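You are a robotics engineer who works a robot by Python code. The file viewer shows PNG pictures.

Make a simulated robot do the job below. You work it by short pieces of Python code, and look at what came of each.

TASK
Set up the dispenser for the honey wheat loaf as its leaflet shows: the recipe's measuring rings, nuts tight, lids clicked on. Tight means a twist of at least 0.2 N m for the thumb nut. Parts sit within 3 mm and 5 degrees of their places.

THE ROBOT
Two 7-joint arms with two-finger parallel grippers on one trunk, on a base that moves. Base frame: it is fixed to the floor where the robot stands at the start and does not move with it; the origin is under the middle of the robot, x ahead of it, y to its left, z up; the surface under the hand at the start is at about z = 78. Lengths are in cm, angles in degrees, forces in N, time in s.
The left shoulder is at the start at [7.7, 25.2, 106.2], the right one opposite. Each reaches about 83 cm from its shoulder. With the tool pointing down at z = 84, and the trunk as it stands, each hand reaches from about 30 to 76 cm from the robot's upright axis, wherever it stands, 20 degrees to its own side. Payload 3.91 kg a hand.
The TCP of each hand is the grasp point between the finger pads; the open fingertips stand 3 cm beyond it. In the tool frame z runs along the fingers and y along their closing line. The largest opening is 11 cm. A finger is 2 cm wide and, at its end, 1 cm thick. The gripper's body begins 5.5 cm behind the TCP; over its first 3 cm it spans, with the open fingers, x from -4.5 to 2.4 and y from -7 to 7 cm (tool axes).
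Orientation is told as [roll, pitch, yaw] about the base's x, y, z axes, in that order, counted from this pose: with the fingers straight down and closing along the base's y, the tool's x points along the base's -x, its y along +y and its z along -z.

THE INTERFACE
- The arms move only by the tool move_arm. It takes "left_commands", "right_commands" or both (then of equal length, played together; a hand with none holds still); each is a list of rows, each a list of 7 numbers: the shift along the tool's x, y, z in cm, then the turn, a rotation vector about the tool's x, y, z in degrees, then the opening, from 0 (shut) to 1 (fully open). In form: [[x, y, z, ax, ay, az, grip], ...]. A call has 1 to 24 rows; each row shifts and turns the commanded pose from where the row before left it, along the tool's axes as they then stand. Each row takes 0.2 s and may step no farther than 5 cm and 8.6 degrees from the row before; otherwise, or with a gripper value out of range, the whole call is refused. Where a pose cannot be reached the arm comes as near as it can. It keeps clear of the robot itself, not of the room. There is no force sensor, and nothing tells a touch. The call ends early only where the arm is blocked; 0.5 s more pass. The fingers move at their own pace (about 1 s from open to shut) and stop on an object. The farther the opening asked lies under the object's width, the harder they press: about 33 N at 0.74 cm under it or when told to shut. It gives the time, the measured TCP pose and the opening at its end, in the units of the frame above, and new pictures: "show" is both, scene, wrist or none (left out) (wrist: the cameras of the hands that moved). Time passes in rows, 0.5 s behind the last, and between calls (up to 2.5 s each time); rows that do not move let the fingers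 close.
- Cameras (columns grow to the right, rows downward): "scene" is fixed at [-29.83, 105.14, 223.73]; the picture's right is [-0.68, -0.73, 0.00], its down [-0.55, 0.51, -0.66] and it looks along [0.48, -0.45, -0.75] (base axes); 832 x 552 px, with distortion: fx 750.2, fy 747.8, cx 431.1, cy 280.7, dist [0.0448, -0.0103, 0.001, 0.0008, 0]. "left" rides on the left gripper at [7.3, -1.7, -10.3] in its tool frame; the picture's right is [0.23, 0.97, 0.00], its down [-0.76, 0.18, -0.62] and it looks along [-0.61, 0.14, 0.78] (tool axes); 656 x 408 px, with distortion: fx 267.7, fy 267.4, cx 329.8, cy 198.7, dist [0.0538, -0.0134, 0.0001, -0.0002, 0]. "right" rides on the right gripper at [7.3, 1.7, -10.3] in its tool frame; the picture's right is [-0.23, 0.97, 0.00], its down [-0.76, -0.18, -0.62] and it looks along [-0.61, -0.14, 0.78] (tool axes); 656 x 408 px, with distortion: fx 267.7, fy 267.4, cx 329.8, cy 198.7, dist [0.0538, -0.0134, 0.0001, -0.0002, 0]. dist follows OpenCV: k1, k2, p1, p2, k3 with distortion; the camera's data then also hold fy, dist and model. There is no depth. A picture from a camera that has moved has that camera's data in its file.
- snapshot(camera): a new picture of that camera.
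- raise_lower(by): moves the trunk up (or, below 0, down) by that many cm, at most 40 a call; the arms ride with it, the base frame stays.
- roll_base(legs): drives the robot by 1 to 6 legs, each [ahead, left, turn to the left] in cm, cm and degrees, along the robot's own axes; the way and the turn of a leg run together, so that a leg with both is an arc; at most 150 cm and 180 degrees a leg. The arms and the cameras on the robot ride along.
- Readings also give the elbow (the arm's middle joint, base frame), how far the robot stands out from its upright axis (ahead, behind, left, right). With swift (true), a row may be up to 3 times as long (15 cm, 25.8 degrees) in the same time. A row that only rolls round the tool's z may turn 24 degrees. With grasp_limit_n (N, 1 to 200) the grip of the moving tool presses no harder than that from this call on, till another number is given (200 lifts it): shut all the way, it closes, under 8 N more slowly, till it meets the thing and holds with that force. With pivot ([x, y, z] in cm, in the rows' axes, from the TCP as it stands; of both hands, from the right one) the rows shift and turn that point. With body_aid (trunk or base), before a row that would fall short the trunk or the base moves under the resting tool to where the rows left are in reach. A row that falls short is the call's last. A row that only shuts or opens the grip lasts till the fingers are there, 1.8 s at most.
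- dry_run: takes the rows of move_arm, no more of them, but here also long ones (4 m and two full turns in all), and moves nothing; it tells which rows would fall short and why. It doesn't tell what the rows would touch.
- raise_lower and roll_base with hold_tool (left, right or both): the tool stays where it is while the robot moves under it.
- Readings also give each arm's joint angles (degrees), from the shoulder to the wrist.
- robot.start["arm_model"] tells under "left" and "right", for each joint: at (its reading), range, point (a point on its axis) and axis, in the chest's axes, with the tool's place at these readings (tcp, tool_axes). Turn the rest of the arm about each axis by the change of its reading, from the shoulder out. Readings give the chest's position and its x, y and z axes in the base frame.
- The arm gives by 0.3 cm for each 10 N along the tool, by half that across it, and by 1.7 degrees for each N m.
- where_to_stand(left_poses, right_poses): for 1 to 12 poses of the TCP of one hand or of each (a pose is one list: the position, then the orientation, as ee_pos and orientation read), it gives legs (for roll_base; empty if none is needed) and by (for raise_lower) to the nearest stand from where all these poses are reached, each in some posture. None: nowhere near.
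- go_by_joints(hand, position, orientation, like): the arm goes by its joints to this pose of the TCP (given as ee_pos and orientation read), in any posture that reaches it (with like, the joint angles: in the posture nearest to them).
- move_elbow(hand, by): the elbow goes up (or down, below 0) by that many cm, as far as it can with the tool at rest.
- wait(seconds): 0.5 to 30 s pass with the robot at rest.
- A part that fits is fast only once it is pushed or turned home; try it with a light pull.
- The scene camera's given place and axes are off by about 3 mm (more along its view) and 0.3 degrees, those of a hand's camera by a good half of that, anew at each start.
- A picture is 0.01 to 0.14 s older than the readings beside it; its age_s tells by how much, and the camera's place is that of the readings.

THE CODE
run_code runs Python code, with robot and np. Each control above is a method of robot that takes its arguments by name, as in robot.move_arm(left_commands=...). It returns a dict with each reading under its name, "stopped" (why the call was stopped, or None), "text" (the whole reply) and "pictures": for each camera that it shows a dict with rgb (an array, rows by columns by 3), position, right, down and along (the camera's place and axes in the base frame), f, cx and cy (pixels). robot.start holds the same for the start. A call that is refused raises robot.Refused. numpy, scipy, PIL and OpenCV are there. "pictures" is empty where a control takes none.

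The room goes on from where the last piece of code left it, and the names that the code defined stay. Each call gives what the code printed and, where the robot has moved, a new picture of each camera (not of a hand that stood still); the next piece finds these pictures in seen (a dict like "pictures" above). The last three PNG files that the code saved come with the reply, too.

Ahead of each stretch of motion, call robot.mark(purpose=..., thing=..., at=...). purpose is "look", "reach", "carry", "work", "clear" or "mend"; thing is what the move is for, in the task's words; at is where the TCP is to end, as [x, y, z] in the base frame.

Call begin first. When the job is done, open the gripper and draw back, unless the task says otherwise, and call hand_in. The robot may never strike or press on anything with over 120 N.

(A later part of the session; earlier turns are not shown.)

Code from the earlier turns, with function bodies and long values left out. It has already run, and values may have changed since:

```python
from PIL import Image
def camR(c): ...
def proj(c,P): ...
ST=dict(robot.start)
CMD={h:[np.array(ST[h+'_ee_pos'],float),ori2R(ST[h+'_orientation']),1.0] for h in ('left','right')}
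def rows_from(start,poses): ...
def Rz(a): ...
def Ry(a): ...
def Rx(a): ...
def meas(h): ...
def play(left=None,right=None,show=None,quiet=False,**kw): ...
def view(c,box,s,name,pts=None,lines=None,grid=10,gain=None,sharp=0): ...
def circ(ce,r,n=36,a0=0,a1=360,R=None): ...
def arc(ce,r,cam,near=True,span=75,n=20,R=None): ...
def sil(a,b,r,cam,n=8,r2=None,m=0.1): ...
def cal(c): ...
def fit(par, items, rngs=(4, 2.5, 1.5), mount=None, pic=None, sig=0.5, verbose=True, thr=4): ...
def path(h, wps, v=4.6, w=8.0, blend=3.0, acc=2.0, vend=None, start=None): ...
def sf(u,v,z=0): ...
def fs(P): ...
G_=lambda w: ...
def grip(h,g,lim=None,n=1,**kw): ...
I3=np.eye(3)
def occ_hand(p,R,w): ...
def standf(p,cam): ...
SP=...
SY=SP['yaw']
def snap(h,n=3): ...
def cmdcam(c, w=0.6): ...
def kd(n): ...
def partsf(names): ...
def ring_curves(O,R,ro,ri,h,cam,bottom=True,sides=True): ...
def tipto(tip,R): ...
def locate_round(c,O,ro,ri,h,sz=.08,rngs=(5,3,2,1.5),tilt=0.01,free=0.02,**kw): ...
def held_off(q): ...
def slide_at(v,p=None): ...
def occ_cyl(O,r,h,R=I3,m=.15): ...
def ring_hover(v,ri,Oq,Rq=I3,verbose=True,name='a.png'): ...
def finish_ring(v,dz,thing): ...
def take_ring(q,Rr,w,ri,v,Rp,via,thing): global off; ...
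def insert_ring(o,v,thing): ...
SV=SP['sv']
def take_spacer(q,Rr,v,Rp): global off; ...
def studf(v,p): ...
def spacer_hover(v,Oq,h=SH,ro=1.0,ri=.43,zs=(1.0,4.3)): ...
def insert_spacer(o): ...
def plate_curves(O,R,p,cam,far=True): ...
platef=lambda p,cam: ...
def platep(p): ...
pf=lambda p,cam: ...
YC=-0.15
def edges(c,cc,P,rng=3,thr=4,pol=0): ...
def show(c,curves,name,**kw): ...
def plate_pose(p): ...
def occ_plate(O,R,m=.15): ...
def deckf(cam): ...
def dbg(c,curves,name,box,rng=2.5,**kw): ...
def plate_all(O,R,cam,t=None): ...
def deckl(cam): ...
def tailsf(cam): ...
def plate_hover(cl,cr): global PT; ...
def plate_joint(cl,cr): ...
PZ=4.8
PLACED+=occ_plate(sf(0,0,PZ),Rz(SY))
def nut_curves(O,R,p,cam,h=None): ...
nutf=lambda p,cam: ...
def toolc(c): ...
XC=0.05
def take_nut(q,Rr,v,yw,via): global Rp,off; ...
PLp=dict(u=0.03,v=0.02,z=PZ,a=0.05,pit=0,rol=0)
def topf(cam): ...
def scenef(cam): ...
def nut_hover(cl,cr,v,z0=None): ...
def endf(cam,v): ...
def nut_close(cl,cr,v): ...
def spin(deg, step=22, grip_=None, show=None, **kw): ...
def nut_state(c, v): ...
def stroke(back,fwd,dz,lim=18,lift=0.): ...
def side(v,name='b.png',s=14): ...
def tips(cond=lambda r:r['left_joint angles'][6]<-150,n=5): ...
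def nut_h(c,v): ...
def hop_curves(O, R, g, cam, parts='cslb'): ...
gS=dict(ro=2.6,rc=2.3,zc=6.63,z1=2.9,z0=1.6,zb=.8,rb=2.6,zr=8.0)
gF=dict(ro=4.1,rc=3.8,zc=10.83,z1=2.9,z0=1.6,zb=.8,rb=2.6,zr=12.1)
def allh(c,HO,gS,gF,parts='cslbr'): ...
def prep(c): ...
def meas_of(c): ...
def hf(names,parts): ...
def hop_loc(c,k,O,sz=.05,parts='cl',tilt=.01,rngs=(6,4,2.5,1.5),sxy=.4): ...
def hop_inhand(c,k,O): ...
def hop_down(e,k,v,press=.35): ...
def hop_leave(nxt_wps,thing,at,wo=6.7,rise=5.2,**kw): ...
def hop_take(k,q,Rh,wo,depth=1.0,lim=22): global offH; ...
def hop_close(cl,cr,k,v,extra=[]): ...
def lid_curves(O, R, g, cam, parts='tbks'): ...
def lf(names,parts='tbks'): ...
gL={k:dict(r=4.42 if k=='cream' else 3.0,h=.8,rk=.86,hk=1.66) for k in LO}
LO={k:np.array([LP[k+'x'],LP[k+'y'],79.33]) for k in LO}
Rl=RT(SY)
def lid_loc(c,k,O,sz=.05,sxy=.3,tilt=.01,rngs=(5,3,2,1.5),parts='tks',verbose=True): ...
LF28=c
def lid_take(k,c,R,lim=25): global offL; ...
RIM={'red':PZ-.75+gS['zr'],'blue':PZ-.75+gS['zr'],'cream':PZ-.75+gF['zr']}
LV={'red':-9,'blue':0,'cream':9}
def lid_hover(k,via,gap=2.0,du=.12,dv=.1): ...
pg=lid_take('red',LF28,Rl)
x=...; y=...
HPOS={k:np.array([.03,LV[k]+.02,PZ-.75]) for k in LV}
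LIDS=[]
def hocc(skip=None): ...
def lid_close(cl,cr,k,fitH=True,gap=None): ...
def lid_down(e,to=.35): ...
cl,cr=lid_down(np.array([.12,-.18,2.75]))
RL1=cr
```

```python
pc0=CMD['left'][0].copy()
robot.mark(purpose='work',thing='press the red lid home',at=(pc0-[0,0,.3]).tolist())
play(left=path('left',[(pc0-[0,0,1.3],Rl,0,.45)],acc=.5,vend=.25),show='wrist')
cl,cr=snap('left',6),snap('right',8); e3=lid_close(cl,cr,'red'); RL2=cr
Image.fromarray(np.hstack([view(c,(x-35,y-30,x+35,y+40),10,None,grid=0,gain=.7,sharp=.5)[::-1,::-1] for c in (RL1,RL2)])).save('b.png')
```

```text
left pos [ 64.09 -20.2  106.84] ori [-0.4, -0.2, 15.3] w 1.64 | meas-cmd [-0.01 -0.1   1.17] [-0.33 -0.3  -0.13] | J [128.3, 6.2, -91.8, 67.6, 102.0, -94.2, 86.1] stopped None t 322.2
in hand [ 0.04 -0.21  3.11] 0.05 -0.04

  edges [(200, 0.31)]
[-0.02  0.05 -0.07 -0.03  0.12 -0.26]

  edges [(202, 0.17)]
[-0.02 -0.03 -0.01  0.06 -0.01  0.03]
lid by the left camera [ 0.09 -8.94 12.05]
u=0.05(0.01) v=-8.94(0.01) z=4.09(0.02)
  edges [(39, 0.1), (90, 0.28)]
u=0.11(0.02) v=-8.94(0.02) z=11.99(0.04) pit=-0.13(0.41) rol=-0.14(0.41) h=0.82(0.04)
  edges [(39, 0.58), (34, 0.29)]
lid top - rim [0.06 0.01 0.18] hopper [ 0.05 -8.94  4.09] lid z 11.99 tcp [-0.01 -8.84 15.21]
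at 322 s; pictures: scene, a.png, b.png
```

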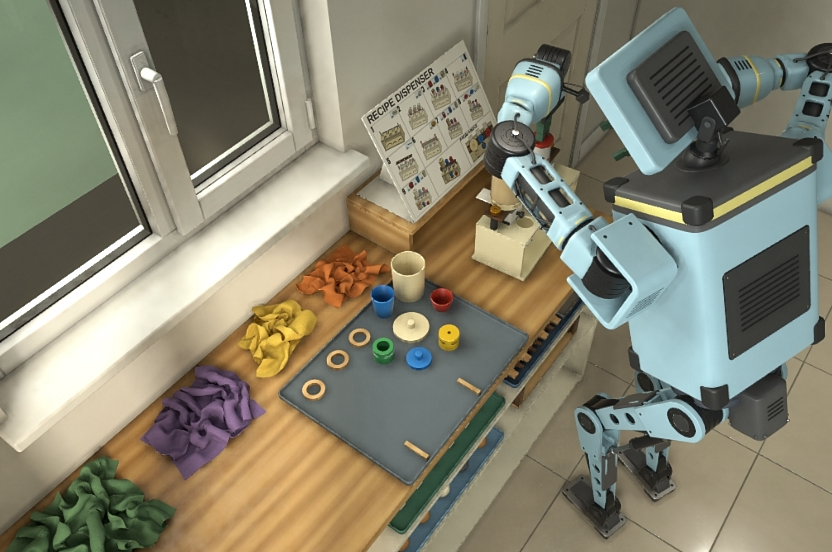

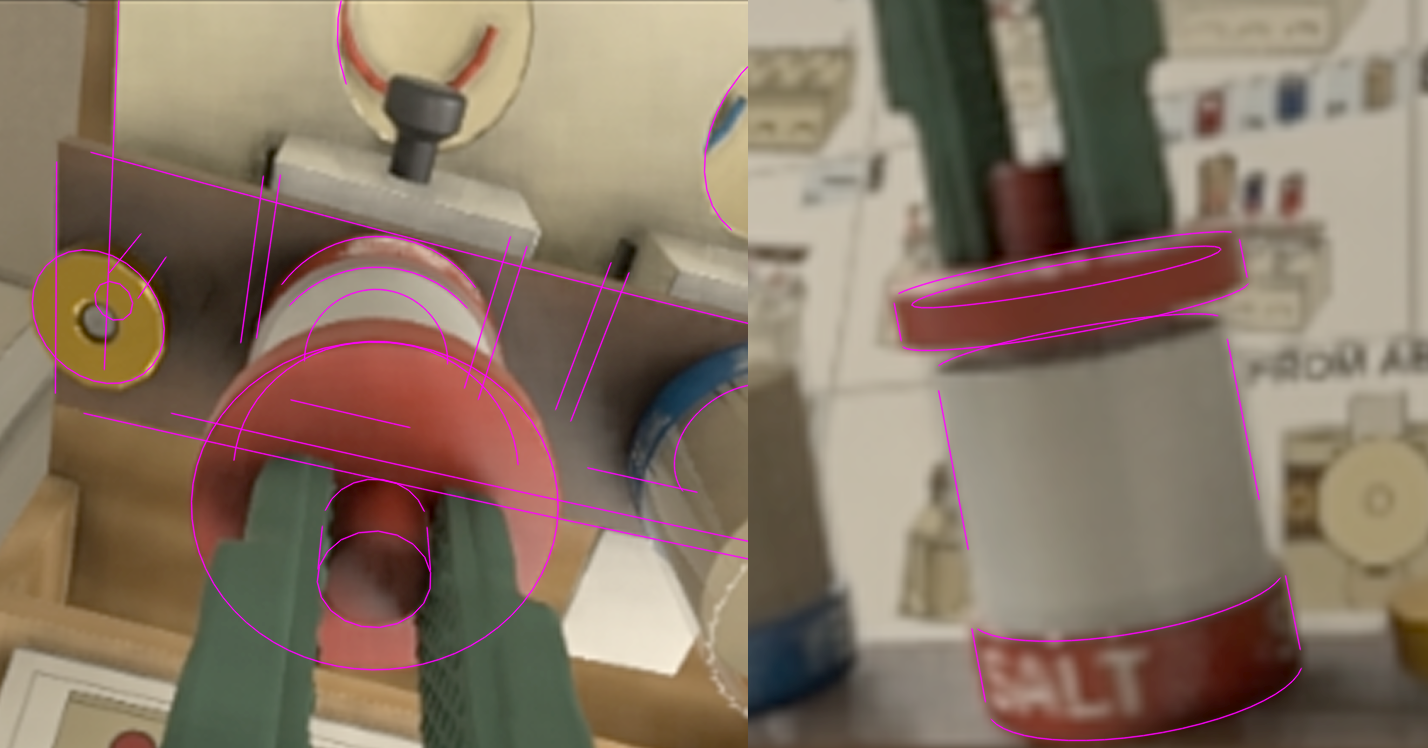

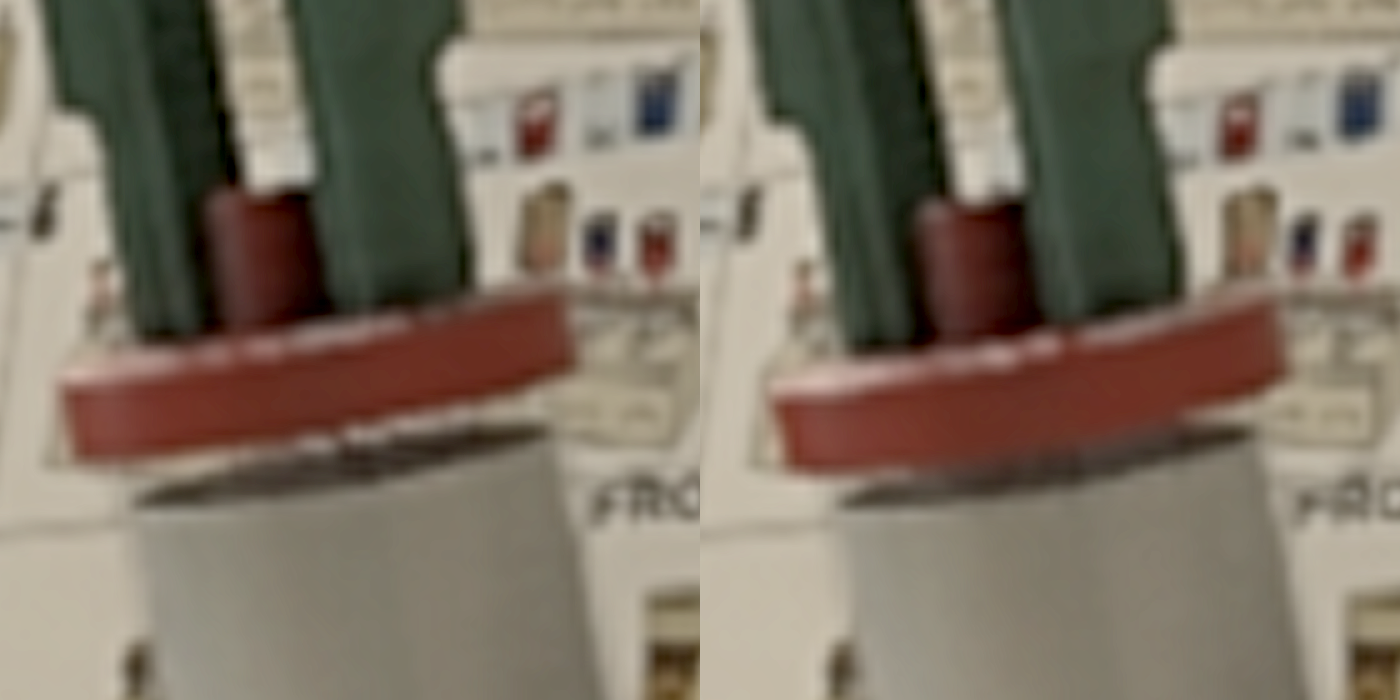

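```python
pc1=CMD['left'][0].copy()
robot.mark(purpose='work',thing='light pull on the red lid',at=(pc1+[0,0,1.7]).tolist())
play(left=path('left',[(pc1+[0,0,1.2],Rl,0,.8),(pc1+[0,0,1.72],Rl,0,.4)],blend=.1,acc=.6,vend=.25),show='wrist')
cl,cr=snap('left',6),snap('right',8); e4=lid_close(cl,cr,'red',fitH=False); RL3=cr
Image.fromarray(np.hstack([view(c,(x-35,y-60,x+35,y+35),9,None,grid=0,gain=.7,sharp=.5)[::-1,::-1] for c in (RL2,RL3)])).save('b.png')
```

```text
left pos [ 64.17 -20.06 107.12] ori [-0.2, 0.2, 15.3] w 1.64 | meas-cmd [ 0.07  0.04 -0.27] [-0.25  0.14 -0.13] | J [128.5, 6.2, -91.2, 67.4, 102.1, -94.9, 86.0] stopped None t 323.2
in hand [ 0.04 -0.18  3.17] 0.06 -0.07

  edges [(194, 0.27)]
[ 0.02  0.    0.    0.01  0.14 -0.32]

  edges [(188, 0.22)]
[-0.09 -0.02  0.05  0.05 -0.03  0.02]
lid by the left camera [ 0.15 -8.88 12.31]
u=0.06(0.01) v=-8.93(0.01) z=4.41(0.02)
  edges [(39, 0.13), (93, 0.3)]
u=0.15(0.02) v=-8.89(0.02) z=12.29(0.04) pit=0.20(0.40) rol=-0.04(0.40) h=0.80(0.04)
  edges [(39, 0.4), (35, 0.18)]
lid top - rim [0.09 0.04 0.17] hopper [ 0.06 -8.93  4.41] lid z 12.29 tcp [ 0.1  -8.72 15.49]
at 323 s; pictures: scene, left, a.png, b.png
```

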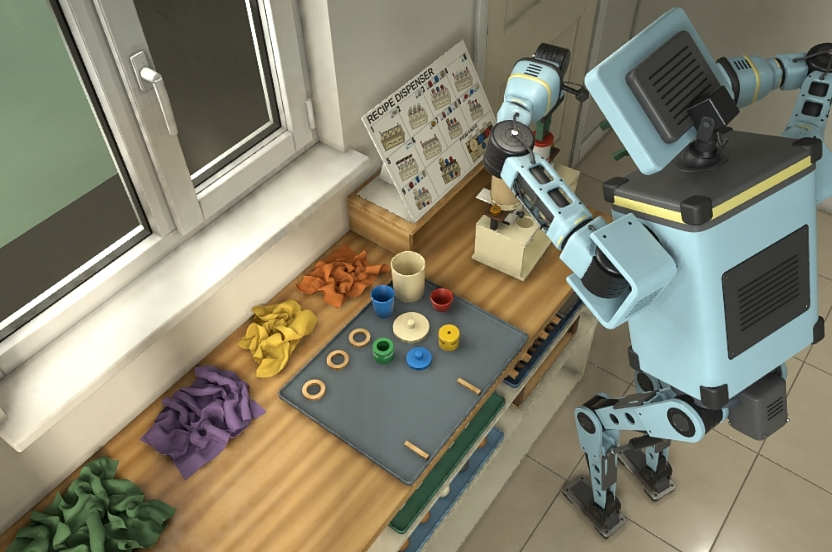

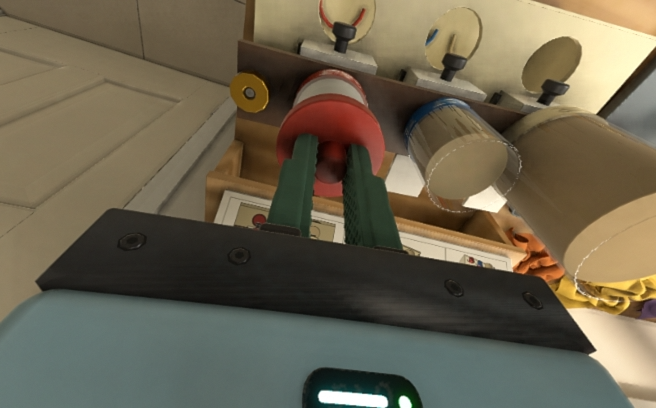

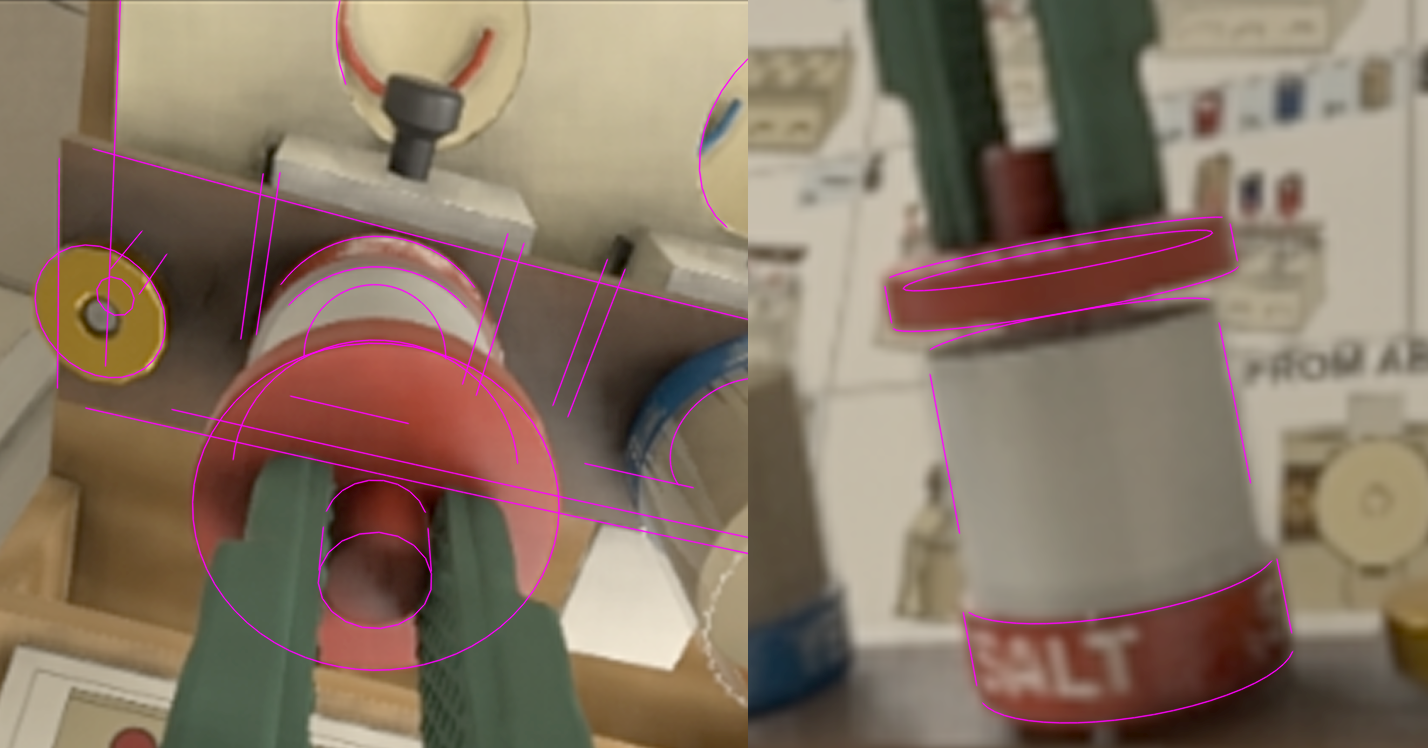

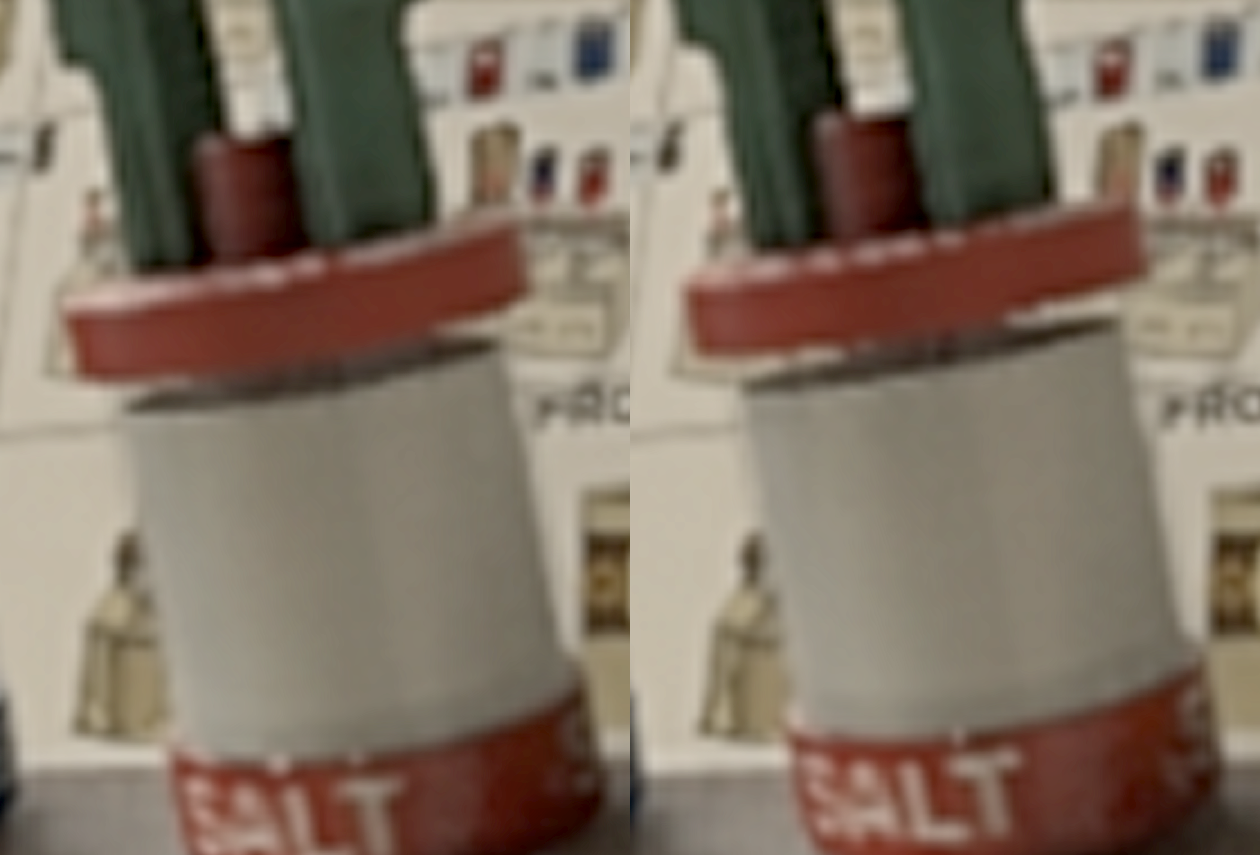

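```python
def lid_leave(k,nxt,thing,at,down=.55):
    p0=CMD['left'][0]-[0,0,down]; robot.mark(purpose='carry',thing='hopper back onto its seat',at=p0.tolist())
    play(left=path('left',[(p0,Rl,0,.4)],acc=.5,vend=.25)); LIDS.append(k)
    robot.mark(purpose='clear',thing=k+' lid',at=(p0+[0,0,3]).tolist())
    w0=[(p0+[0,0,.05],Rl,G_(3.6)),(p0+[0,0,.3],Rl,G_(3.6))]
    w1=w0+path('left',[(p0+[0,0,3.0],Rl,G_(3.6),2.6)]+nxt,blend=1.5,start=list(w0[-1]))
    t=robot.dry_run(left_commands=rows_from(CMD['left'],w1[:24]))['text']; print(len(w1),t)
    if 'every row' not in t: return
    play(left=w1[:4],quiet=True); robot.mark(purpose='reach',thing=thing,at=list(map(float,at)))
    play(left=w1[4:],show='wrist'); print('short' in ST['text']); return True
hv=LO['blue']+[0,0,6.1]
lid_leave('red',[(sf(-3,-3,21.5),Rl),(sf(-7,9,22),Rl),(sf(-8,20,16),Rl),(np.array([48.5,24,96]),Rl),(hv+[0,-.8,3],Rl),(hv,Rl,G_(3.6),1.8)],'blue lid',LO['blue']+[0,0,3.1])
c=snap('left',4); cmdcam(c,.5); LF30=c
q,H,f=lid_loc(c,'blue',LO['blue'],sz=.15); print(q,held_off(q))
show(c,lid_curves(q,I3,gL['blue'],cal(c)['position']),'a.png',s=4,box=(240,60,430,220))
cr=snap('right',8); Image.fromarray(view(cr,(200,40,470,220),5,None,grid=0,gain=.7,sharp=.5)[::-1,::-1]).save('b.png')
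```

```text
left pos [ 64.29 -20.22 106.82] ori [-0.1, 0.1, 15.3] w 1.64 | meas-cmd [ 0.19 -0.12 -0.02] [-0.12  0.07 -0.13] | J [128.2, 6.0, -91.3, 67.2, 101.9, -94.8, 85.9] stopped None t 323.7
21 every row is in reach
left pos [47.85 37.58 85.28] ori [-0.3, 0.2, 15.2] w 3.55 | meas-cmd [ 0.18  0.07 -0.15] [-0.34  0.11 -0.23] | J [110.4, 102.7, -105.7, 114.7, 82.4, -70.9, 37.4] stopped None t 329.0
False
x=47.67(0.02) y=37.48(0.01) z=79.37(0.05) pit=0.00(0.01) rol=-0.00(0.01)
  edges [(82, 0.24)]
[47.67 37.48 79.37] [ 0.01 -0.03  6.06]
at 329 s; pictures: scene, left, a.png, b.png
```

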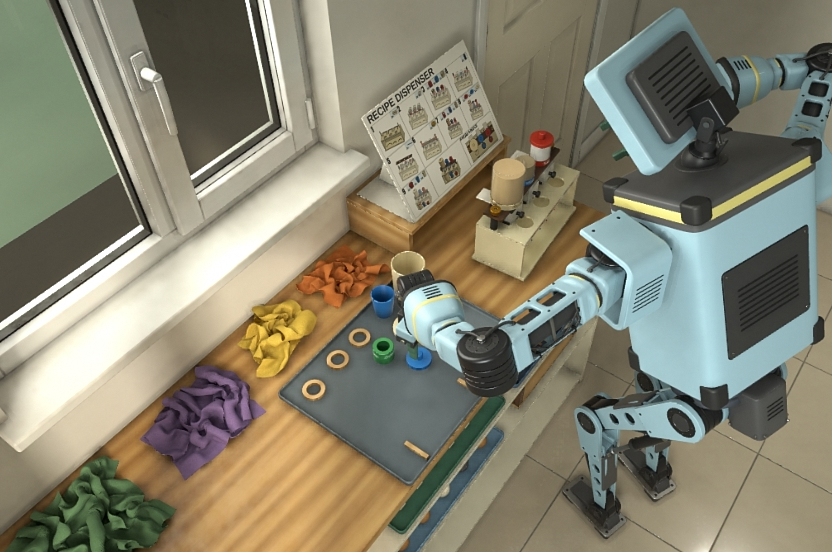

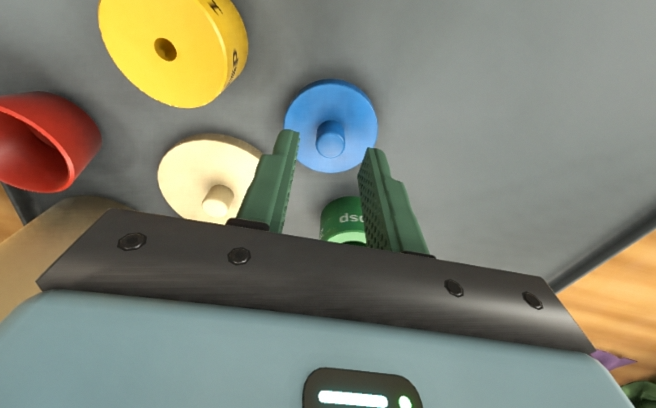

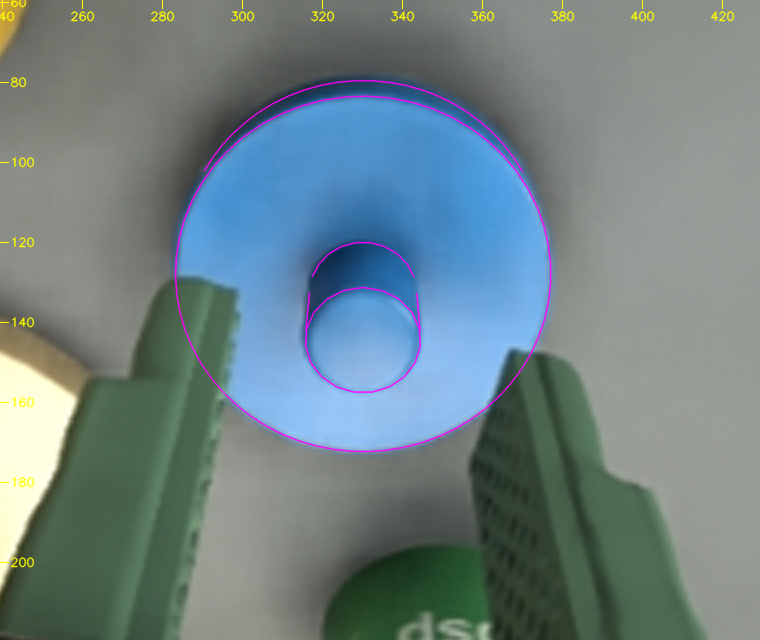

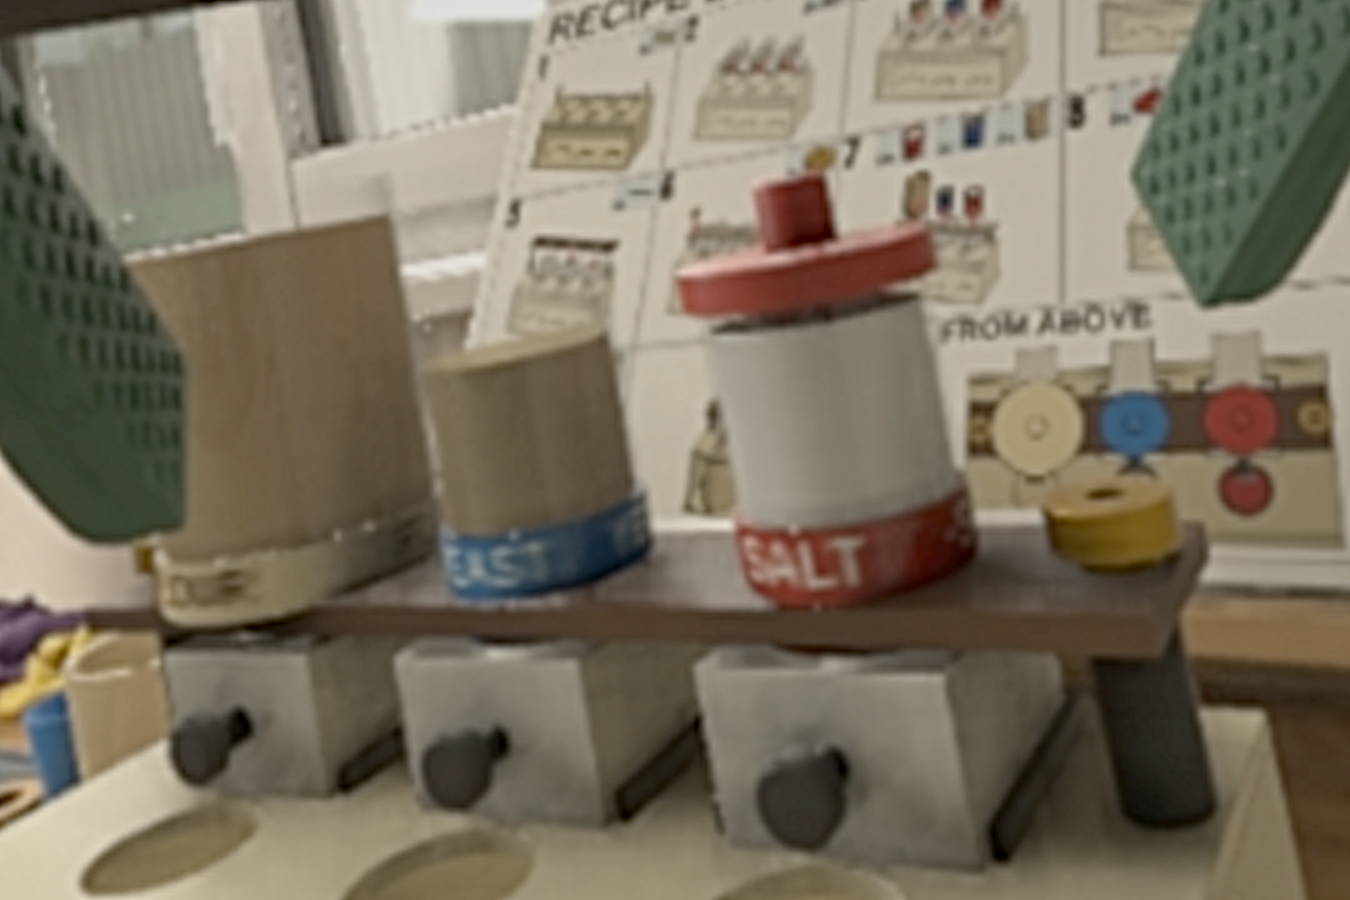

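```python
pg=lid_take('blue',LF30,Rl)
if pg is not None:
    robot.mark(purpose='carry',thing='blue lid onto the yeast hopper',at=sf(0,0,RIM['blue']+3.4).tolist())
    ok=lid_hover('blue',[(pg+[0,0,3.5],Rl,0,2.8),(np.array([48.5,33,91]),Rl,0),(np.array([49,20,100]),Rl,0),(sf(-8,18,19),Rl),(sf(-7.5,9,22.3),Rl),(sf(-4,2,22),Rl)],gap=1.6,du=.1,dv=.2)
    cl=snap('left',6); cr=snap('right',8); e=lid_close(cl,cr,'blue')
```

```text
x=47.63(0.02) y=37.36(0.01) z=79.39(0.05) pit=0.00(0.01) rol=-0.00(0.01)
  edges [(84, 0.23)]
lid [47.63 37.36 79.39]
left pos [47.75 37.45 82.45] ori [-0.1, 0.2, 15.3] w 3.15 | meas-cmd [ 0.08 -0.07 -0.11] [-0.15  0.17 -0.13] | J [107.8, 100.6, -108.5, 112.9, 80.9, -65.6, 38.4] stopped None t 330.0
left pos [47.78 37.56 82.39] ori [0.0, 0.0, 15.2] w 1.66 | meas-cmd [ 0.11  0.04 -0.17] [ 0.    0.   -0.23] | J [107.7, 100.6, -108.4, 113.0, 80.6, -65.6, 38.4] stopped None t 331.0
x=47.72(0.02) y=37.43(0.01) z=79.36(0.05) pit=0.05(0.28) rol=0.03(0.29)
  edges [(46, 0.18)]
off [-0.03 -0.1   3.2 ]
18 every row is in reach
left pos [ 61.94 -11.56 108.79] ori [0.0, -0.1, 15.2] w 1.64 | meas-cmd [ 0.21 -0.03 -0.21] [ 0.03 -0.1  -0.23] | J [130.6, 22.0, -90.0, 86.8, 103.9, -96.4, 90.0] stopped None t 335.1
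in hand [-0.06 -0.16  3.21] 0.05 -0.03

  edges [(142, 0.42)]
[-0.05 -0.01  0.09  0.02 -0.03  0.12]

  edges [(202, 0.22)]
[-0.1  -0.04  0.05  0.07 -0.02  0.01]
lid by the left camera [ 0.42 -0.12 13.89]
u=0.16(0.01) v=0.07(0.02) z=4.07(0.02)
  edges [(44, 0.46), (106, 0.31)]
u=0.40(0.02) v=-0.10(0.02) z=13.99(0.04) pit=0.05(0.41) rol=-0.08(0.42) h=0.81(0.04)
  edges [(36, 0.47), (36, 0.17)]
lid top - rim [ 0.24 -0.17  2.2 ] hopper [0.16 0.07 4.07] lid z 13.99 tcp [ 0.22  0.06 17.16]
at 335 s; pictures: scene, left, c.png, a.png
```

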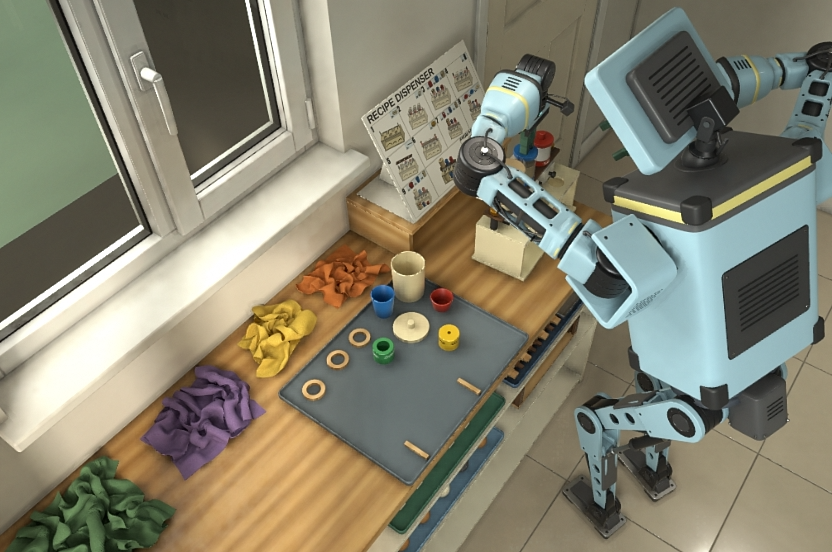

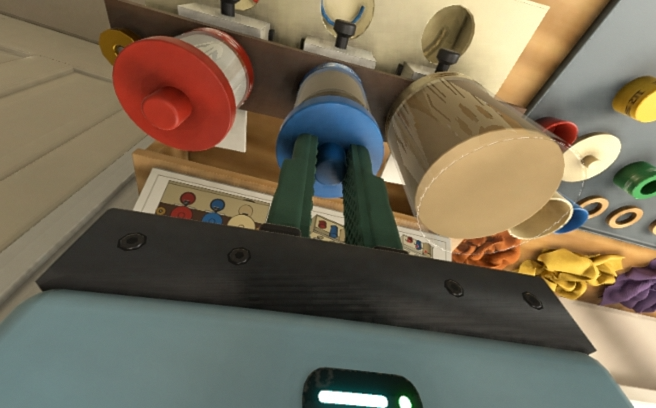

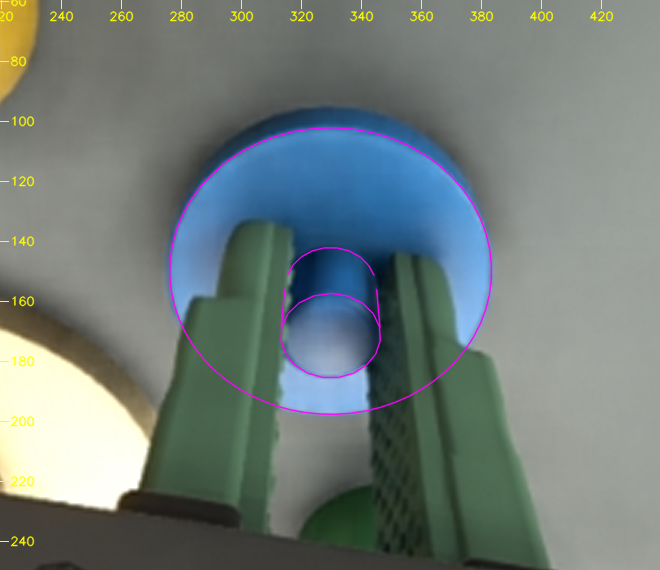

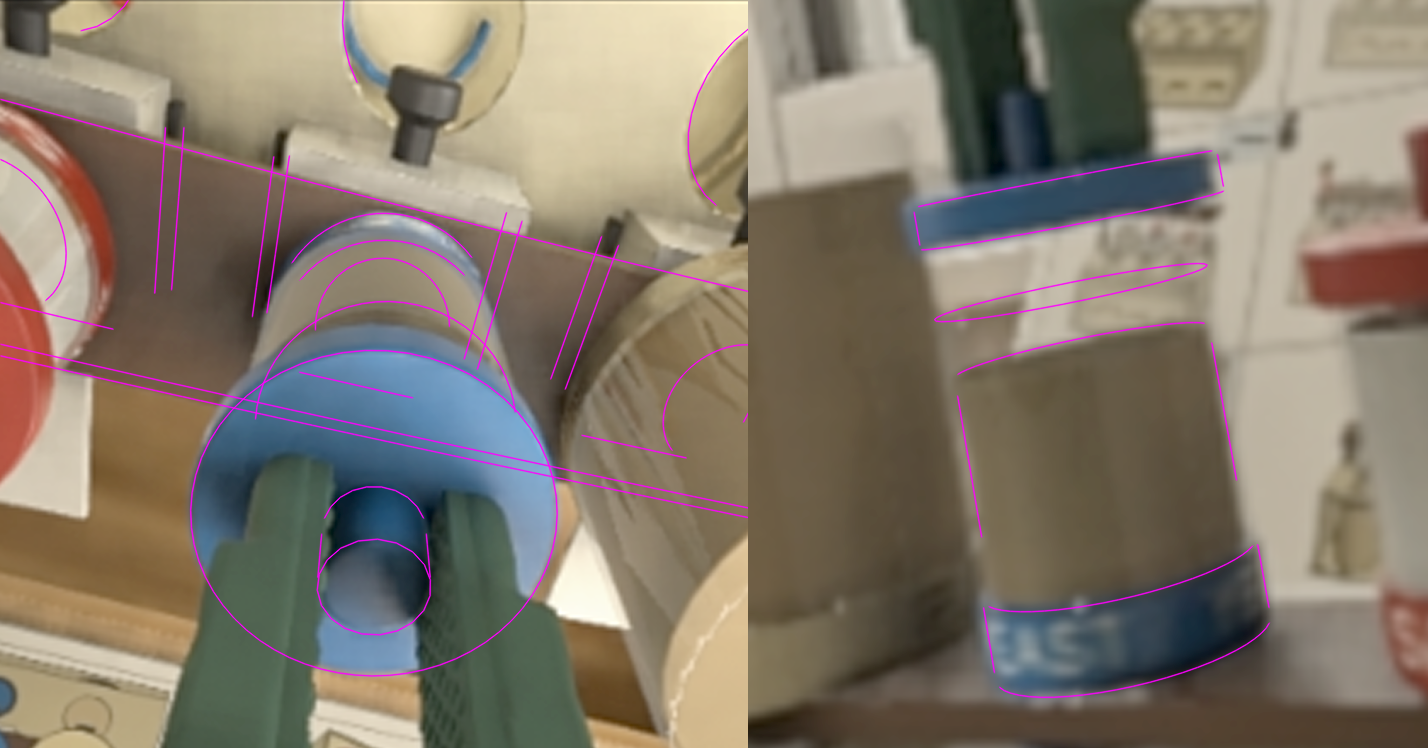

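```python
cl,cr=lid_down(np.array([.17,-.11,2.2]))
e2=lid_close(cl,cr,'blue')
```

```text
left pos [ 61.85 -11.33 107.49] ori [-0.4, -0.5, 15.2] w 1.64 | meas-cmd [0.31 0.14 0.34] [-0.25 -0.59 -0.23] | J [129.3, 22.7, -90.3, 88.8, 102.5, -95.0, 91.0] stopped None t 336.1
in hand [-0.12 -0.23  3.12] 0.03 0.0

  edges [(128, 0.31)]
[-0.07  0.09  0.    0.01  0.08 -0.1 ]

  edges [(194, 0.19)]
[-0.04 -0.01  0.04  0.07 -0.    0.01]
lid by the left camera [ 0.1   0.1  12.69]
u=0.12(0.01) v=0.02(0.02) z=4.06(0.02)
  edges [(37, 0.18), (105, 0.21)]
u=0.11(0.02) v=0.11(0.01) z=12.68(0.04) pit=-0.08(0.41) rol=-0.07(0.44) h=0.83(0.04)
  edges [(39, 0.49), (35, 0.35)]
lid top - rim [-0.02  0.09  0.9 ] hopper [0.12 0.02 4.06] lid z 12.68 tcp [ 0.19  0.31 15.86]
at 336 s; pictures: scene, left, a.png
```

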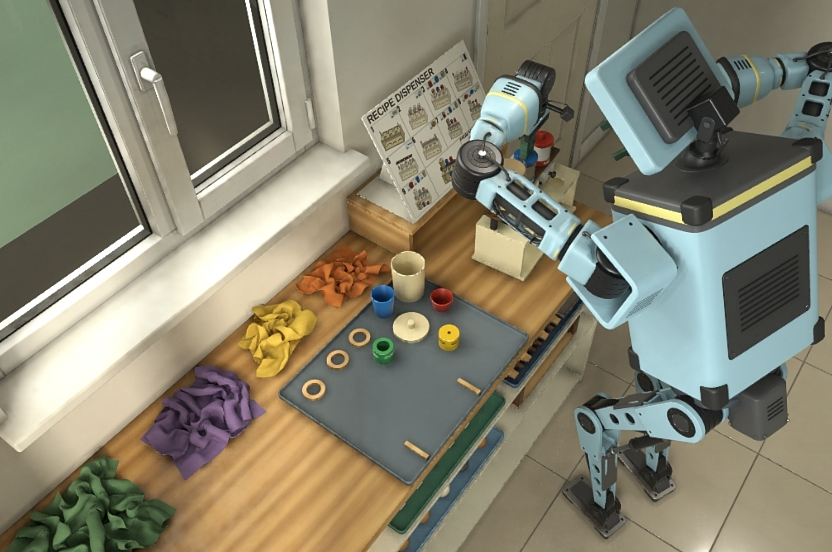

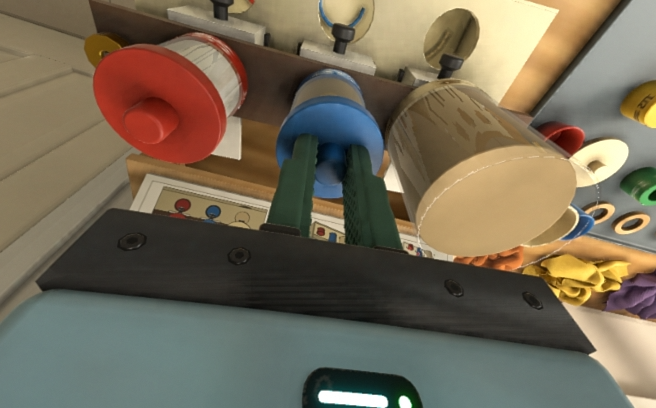

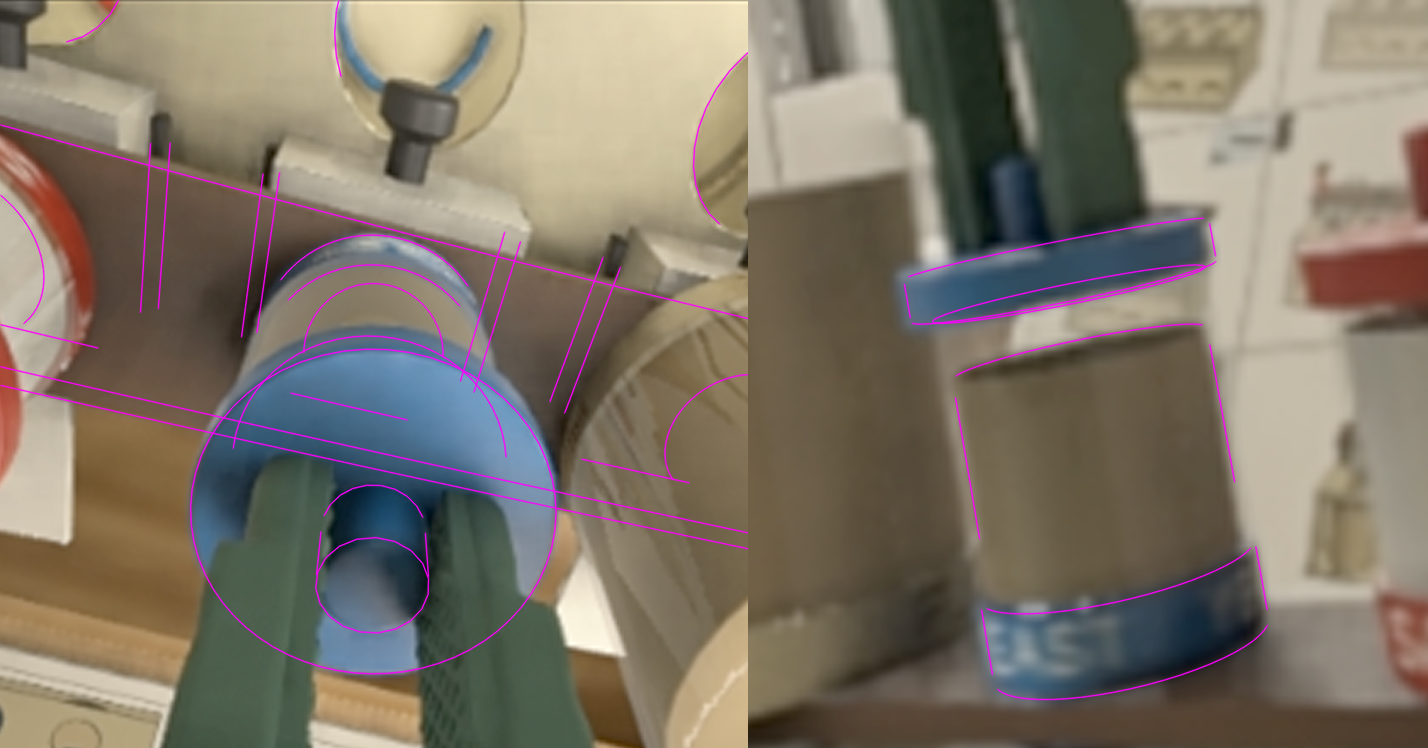

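```python
pc=CMD['left'][0].copy(); d=Rz(SY)@np.array([.10,-.13,0])
robot.mark(purpose='mend',thing='centre the blue lid on the rim',at=(pc+d).tolist())
play(left=[(pc+[0,0,.4],Rl,0),(pc+[0,0,.68]+d*.5,Rl,0),(pc+[0,0,.68]+d,Rl,0),(pc+[0,0,.5]+d,Rl,0),(pc+[0,0,.25]+d,Rl,0),(pc+[0,0,.05]+d,Rl,0)],show='wrist')
cl,cr=snap('left',6),snap('right',8); e2=lid_close(cl,cr,'blue')
```

```text
left pos [ 61.87 -11.44 107.12] ori [0.0, 0.0, 15.3] w 1.64 | meas-cmd [ 0.2   0.12 -0.08] [ 0.    0.   -0.13] | J [129.1, 22.3, -91.3, 88.3, 102.8, -94.3, 90.6] stopped None t 337.6
in hand [-0.06 -0.13  3.16] 0.04 -0.03

  edges [(137, 0.51)]
[-0.05  0.04  0.02  0.02  0.01  0.04]

  edges [(202, 0.22)]
[-0.09 -0.02  0.05  0.07 -0.02  0.01]
lid by the left camera [ 0.25 -0.08 12.26]
u=0.14(0.01) v=0.05(0.02) z=4.06(0.02)
  edges [(37, 0.39), (106, 0.2)]
u=0.24(0.02) v=-0.07(0.02) z=12.27(0.04) pit=0.02(0.40) rol=-0.13(0.43) h=0.81(0.04)
  edges [(38, 0.49), (38, 0.22)]
lid top - rim [ 0.1  -0.12  0.49] hopper [0.14 0.05 4.06] lid z 12.27 tcp [ 0.18  0.2  15.49]
at 338 s; pictures: scene, left, a.png
```

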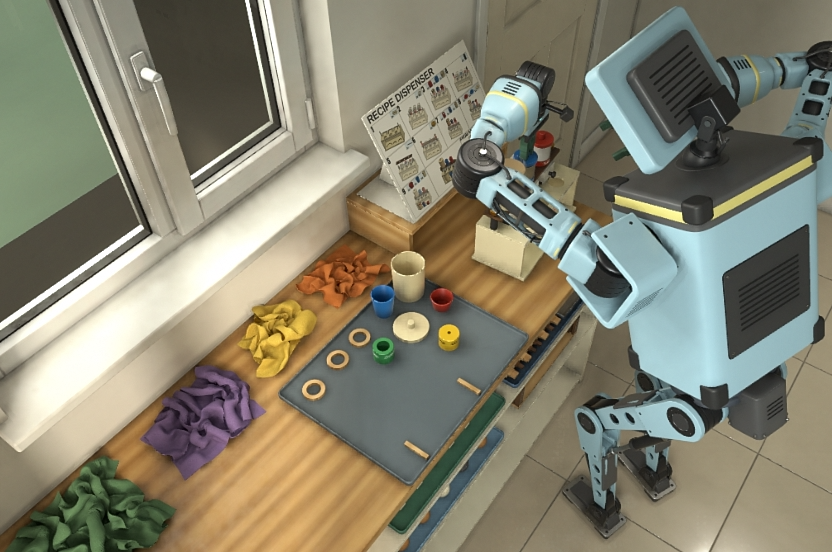

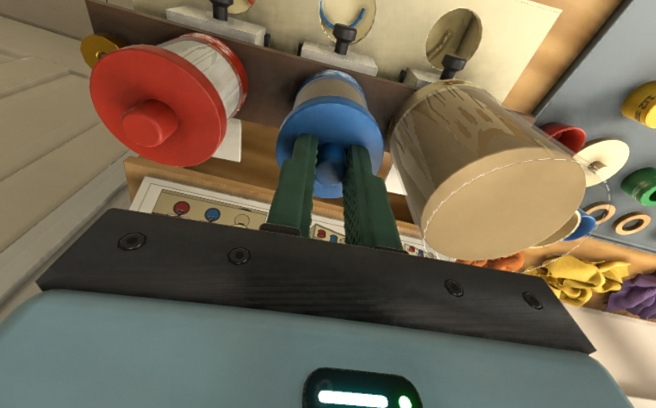

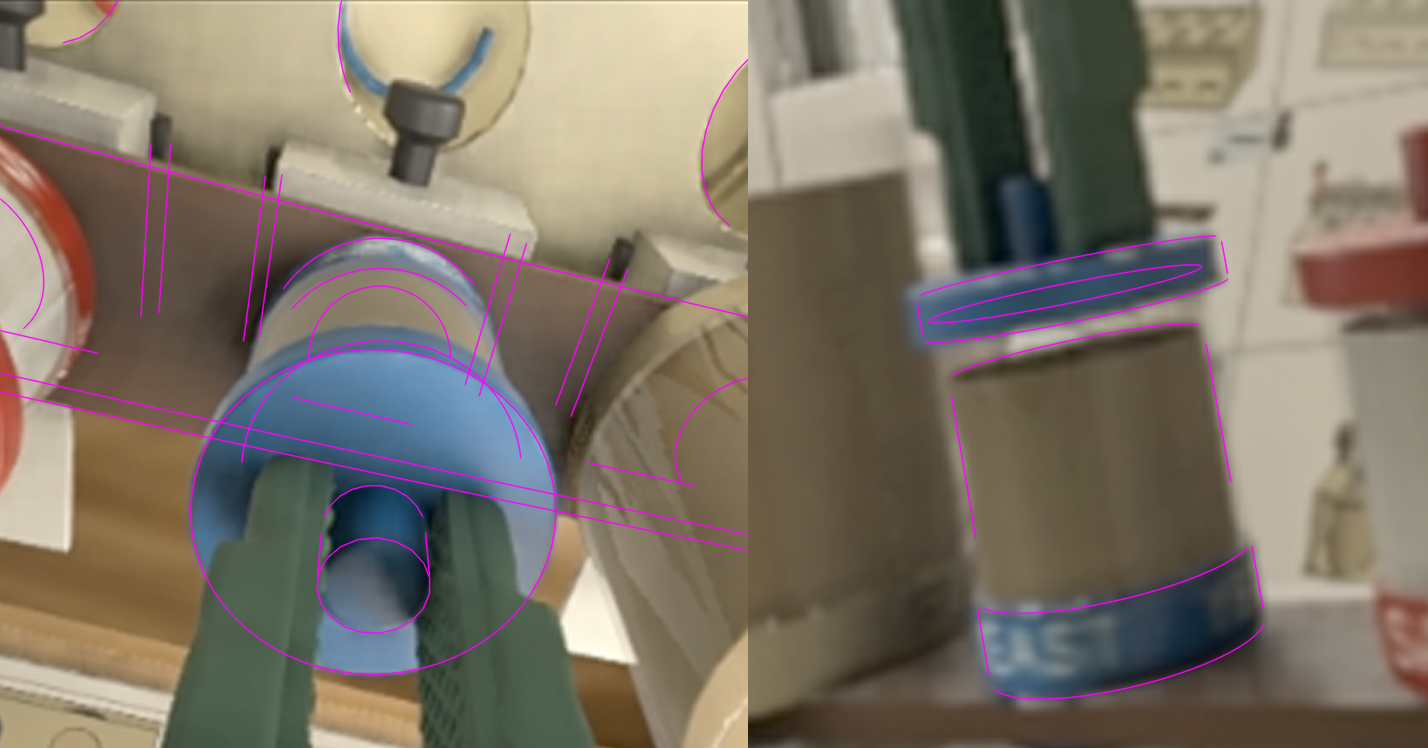

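```python
def lid_press(k,depth):
    pc0=CMD['left'][0].copy()
    robot.mark(purpose='work',thing='press the %s lid home'%k,at=(pc0-[0,0,.3]).tolist())
    play(left=path('left',[(pc0-[0,0,depth],Rl,0,.45)],acc=.5,vend=.25),show='wrist')
    cl,cr=snap('left',6),snap('right',8); e3=lid_close(cl,cr,k); A=cr; load=meas('left')[0][2]-CMD['left'][0][2]
    if e3[2]>.36: print('not home'); return
    pc1=CMD['left'][0].copy()
    robot.mark(purpose='work',thing='light pull on the %s lid'%k,at=(pc1+[0,0,load+.5]).tolist())
    play(left=path('left',[(pc1+[0,0,load],Rl,0,.8),(pc1+[0,0,load+.55],Rl,0,.4)],blend=.1,acc=.6,vend=.25),show='wrist')
    cl,cr=snap('left',6),snap('right',8); e4=lid_close(cl,cr,k,fitH=False); x,y=proj(cr,sf(0,LV[k],(RIM[k]+PZ)/2+.8)).astype(int)
    Image.fromarray(np.hstack([view(c,(x-40,y-50,x+40,y+50),8,None,grid=0,gain=.7,sharp=.5)[::-1,::-1] for c in (A,cr)])).save('b.png')
lid_press('blue',1.5)
```

```text
left pos [ 61.78 -11.59 106.78] ori [-0.3, -0.3, 15.3] w 1.64 | meas-cmd [ 0.11 -0.03  1.08] [-0.21 -0.37 -0.13] | J [128.6, 22.4, -91.3, 88.5, 102.1, -94.0, 90.8] stopped None t 338.8
in hand [-0.11 -0.17  3.12] 0.02 -0.0

  edges [(144, 0.46)]
[-0.11 -0.07  0.11  0.03 -0.09  0.18]

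  edges [(207, 0.2)]
[-0.   -0.05  0.    0.07 -0.    0.02]
lid by the left camera [ 0.25 -0.07 11.99]
u=-0.06(0.02) v=-0.01(0.02) z=4.06(0.02)
  edges [(35, 0.83), (91, 0.49)]
u=0.27(0.02) v=-0.07(0.02) z=11.95(0.04) pit=-0.10(0.41) rol=-0.09(0.44) h=0.81(0.04)
  edges [(35, 0.45), (33, 0.57)]
lid top - rim [ 0.33 -0.06  0.18] hopper [-0.06 -0.01  4.06] lid z 11.95 tcp [ 0.05  0.08 15.15]
left pos [ 61.71 -11.62 107.18] ori [0.0, 0.1, 15.4] w 1.64 | meas-cmd [ 0.04 -0.06 -0.15] [-0.03  0.1  -0.03] | J [128.8, 22.3, -90.8, 88.3, 102.6, -94.7, 90.8] stopped None t 339.8
in hand [-0.06 -0.15  3.16] 0.06 -0.03

  edges [(137, 0.42)]
[-0.01 -0.07  0.09  0.03 -0.03  0.16]

  edges [(195, 0.19)]
[-0.07 -0.01  0.06  0.04 -0.01  0.01]
lid by the left camera [ 0.25 -0.07 12.27]
u=0.11(0.02) v=0.05(0.02) z=4.34(0.02)
  edges [(33, 0.57), (104, 0.41)]
u=0.26(0.02) v=-0.05(0.02) z=12.23(0.04) pit=-0.03(0.41) rol=-0.30(0.43) h=0.80(0.04)
  edges [(36, 0.52), (39, 0.67)]
lid top - rim [ 0.15 -0.11  0.17] hopper [0.11 0.05 4.34] lid z 12.23 tcp [-0.02  0.07 15.55]
at 340 s; pictures: scene, a.png, b.png
```

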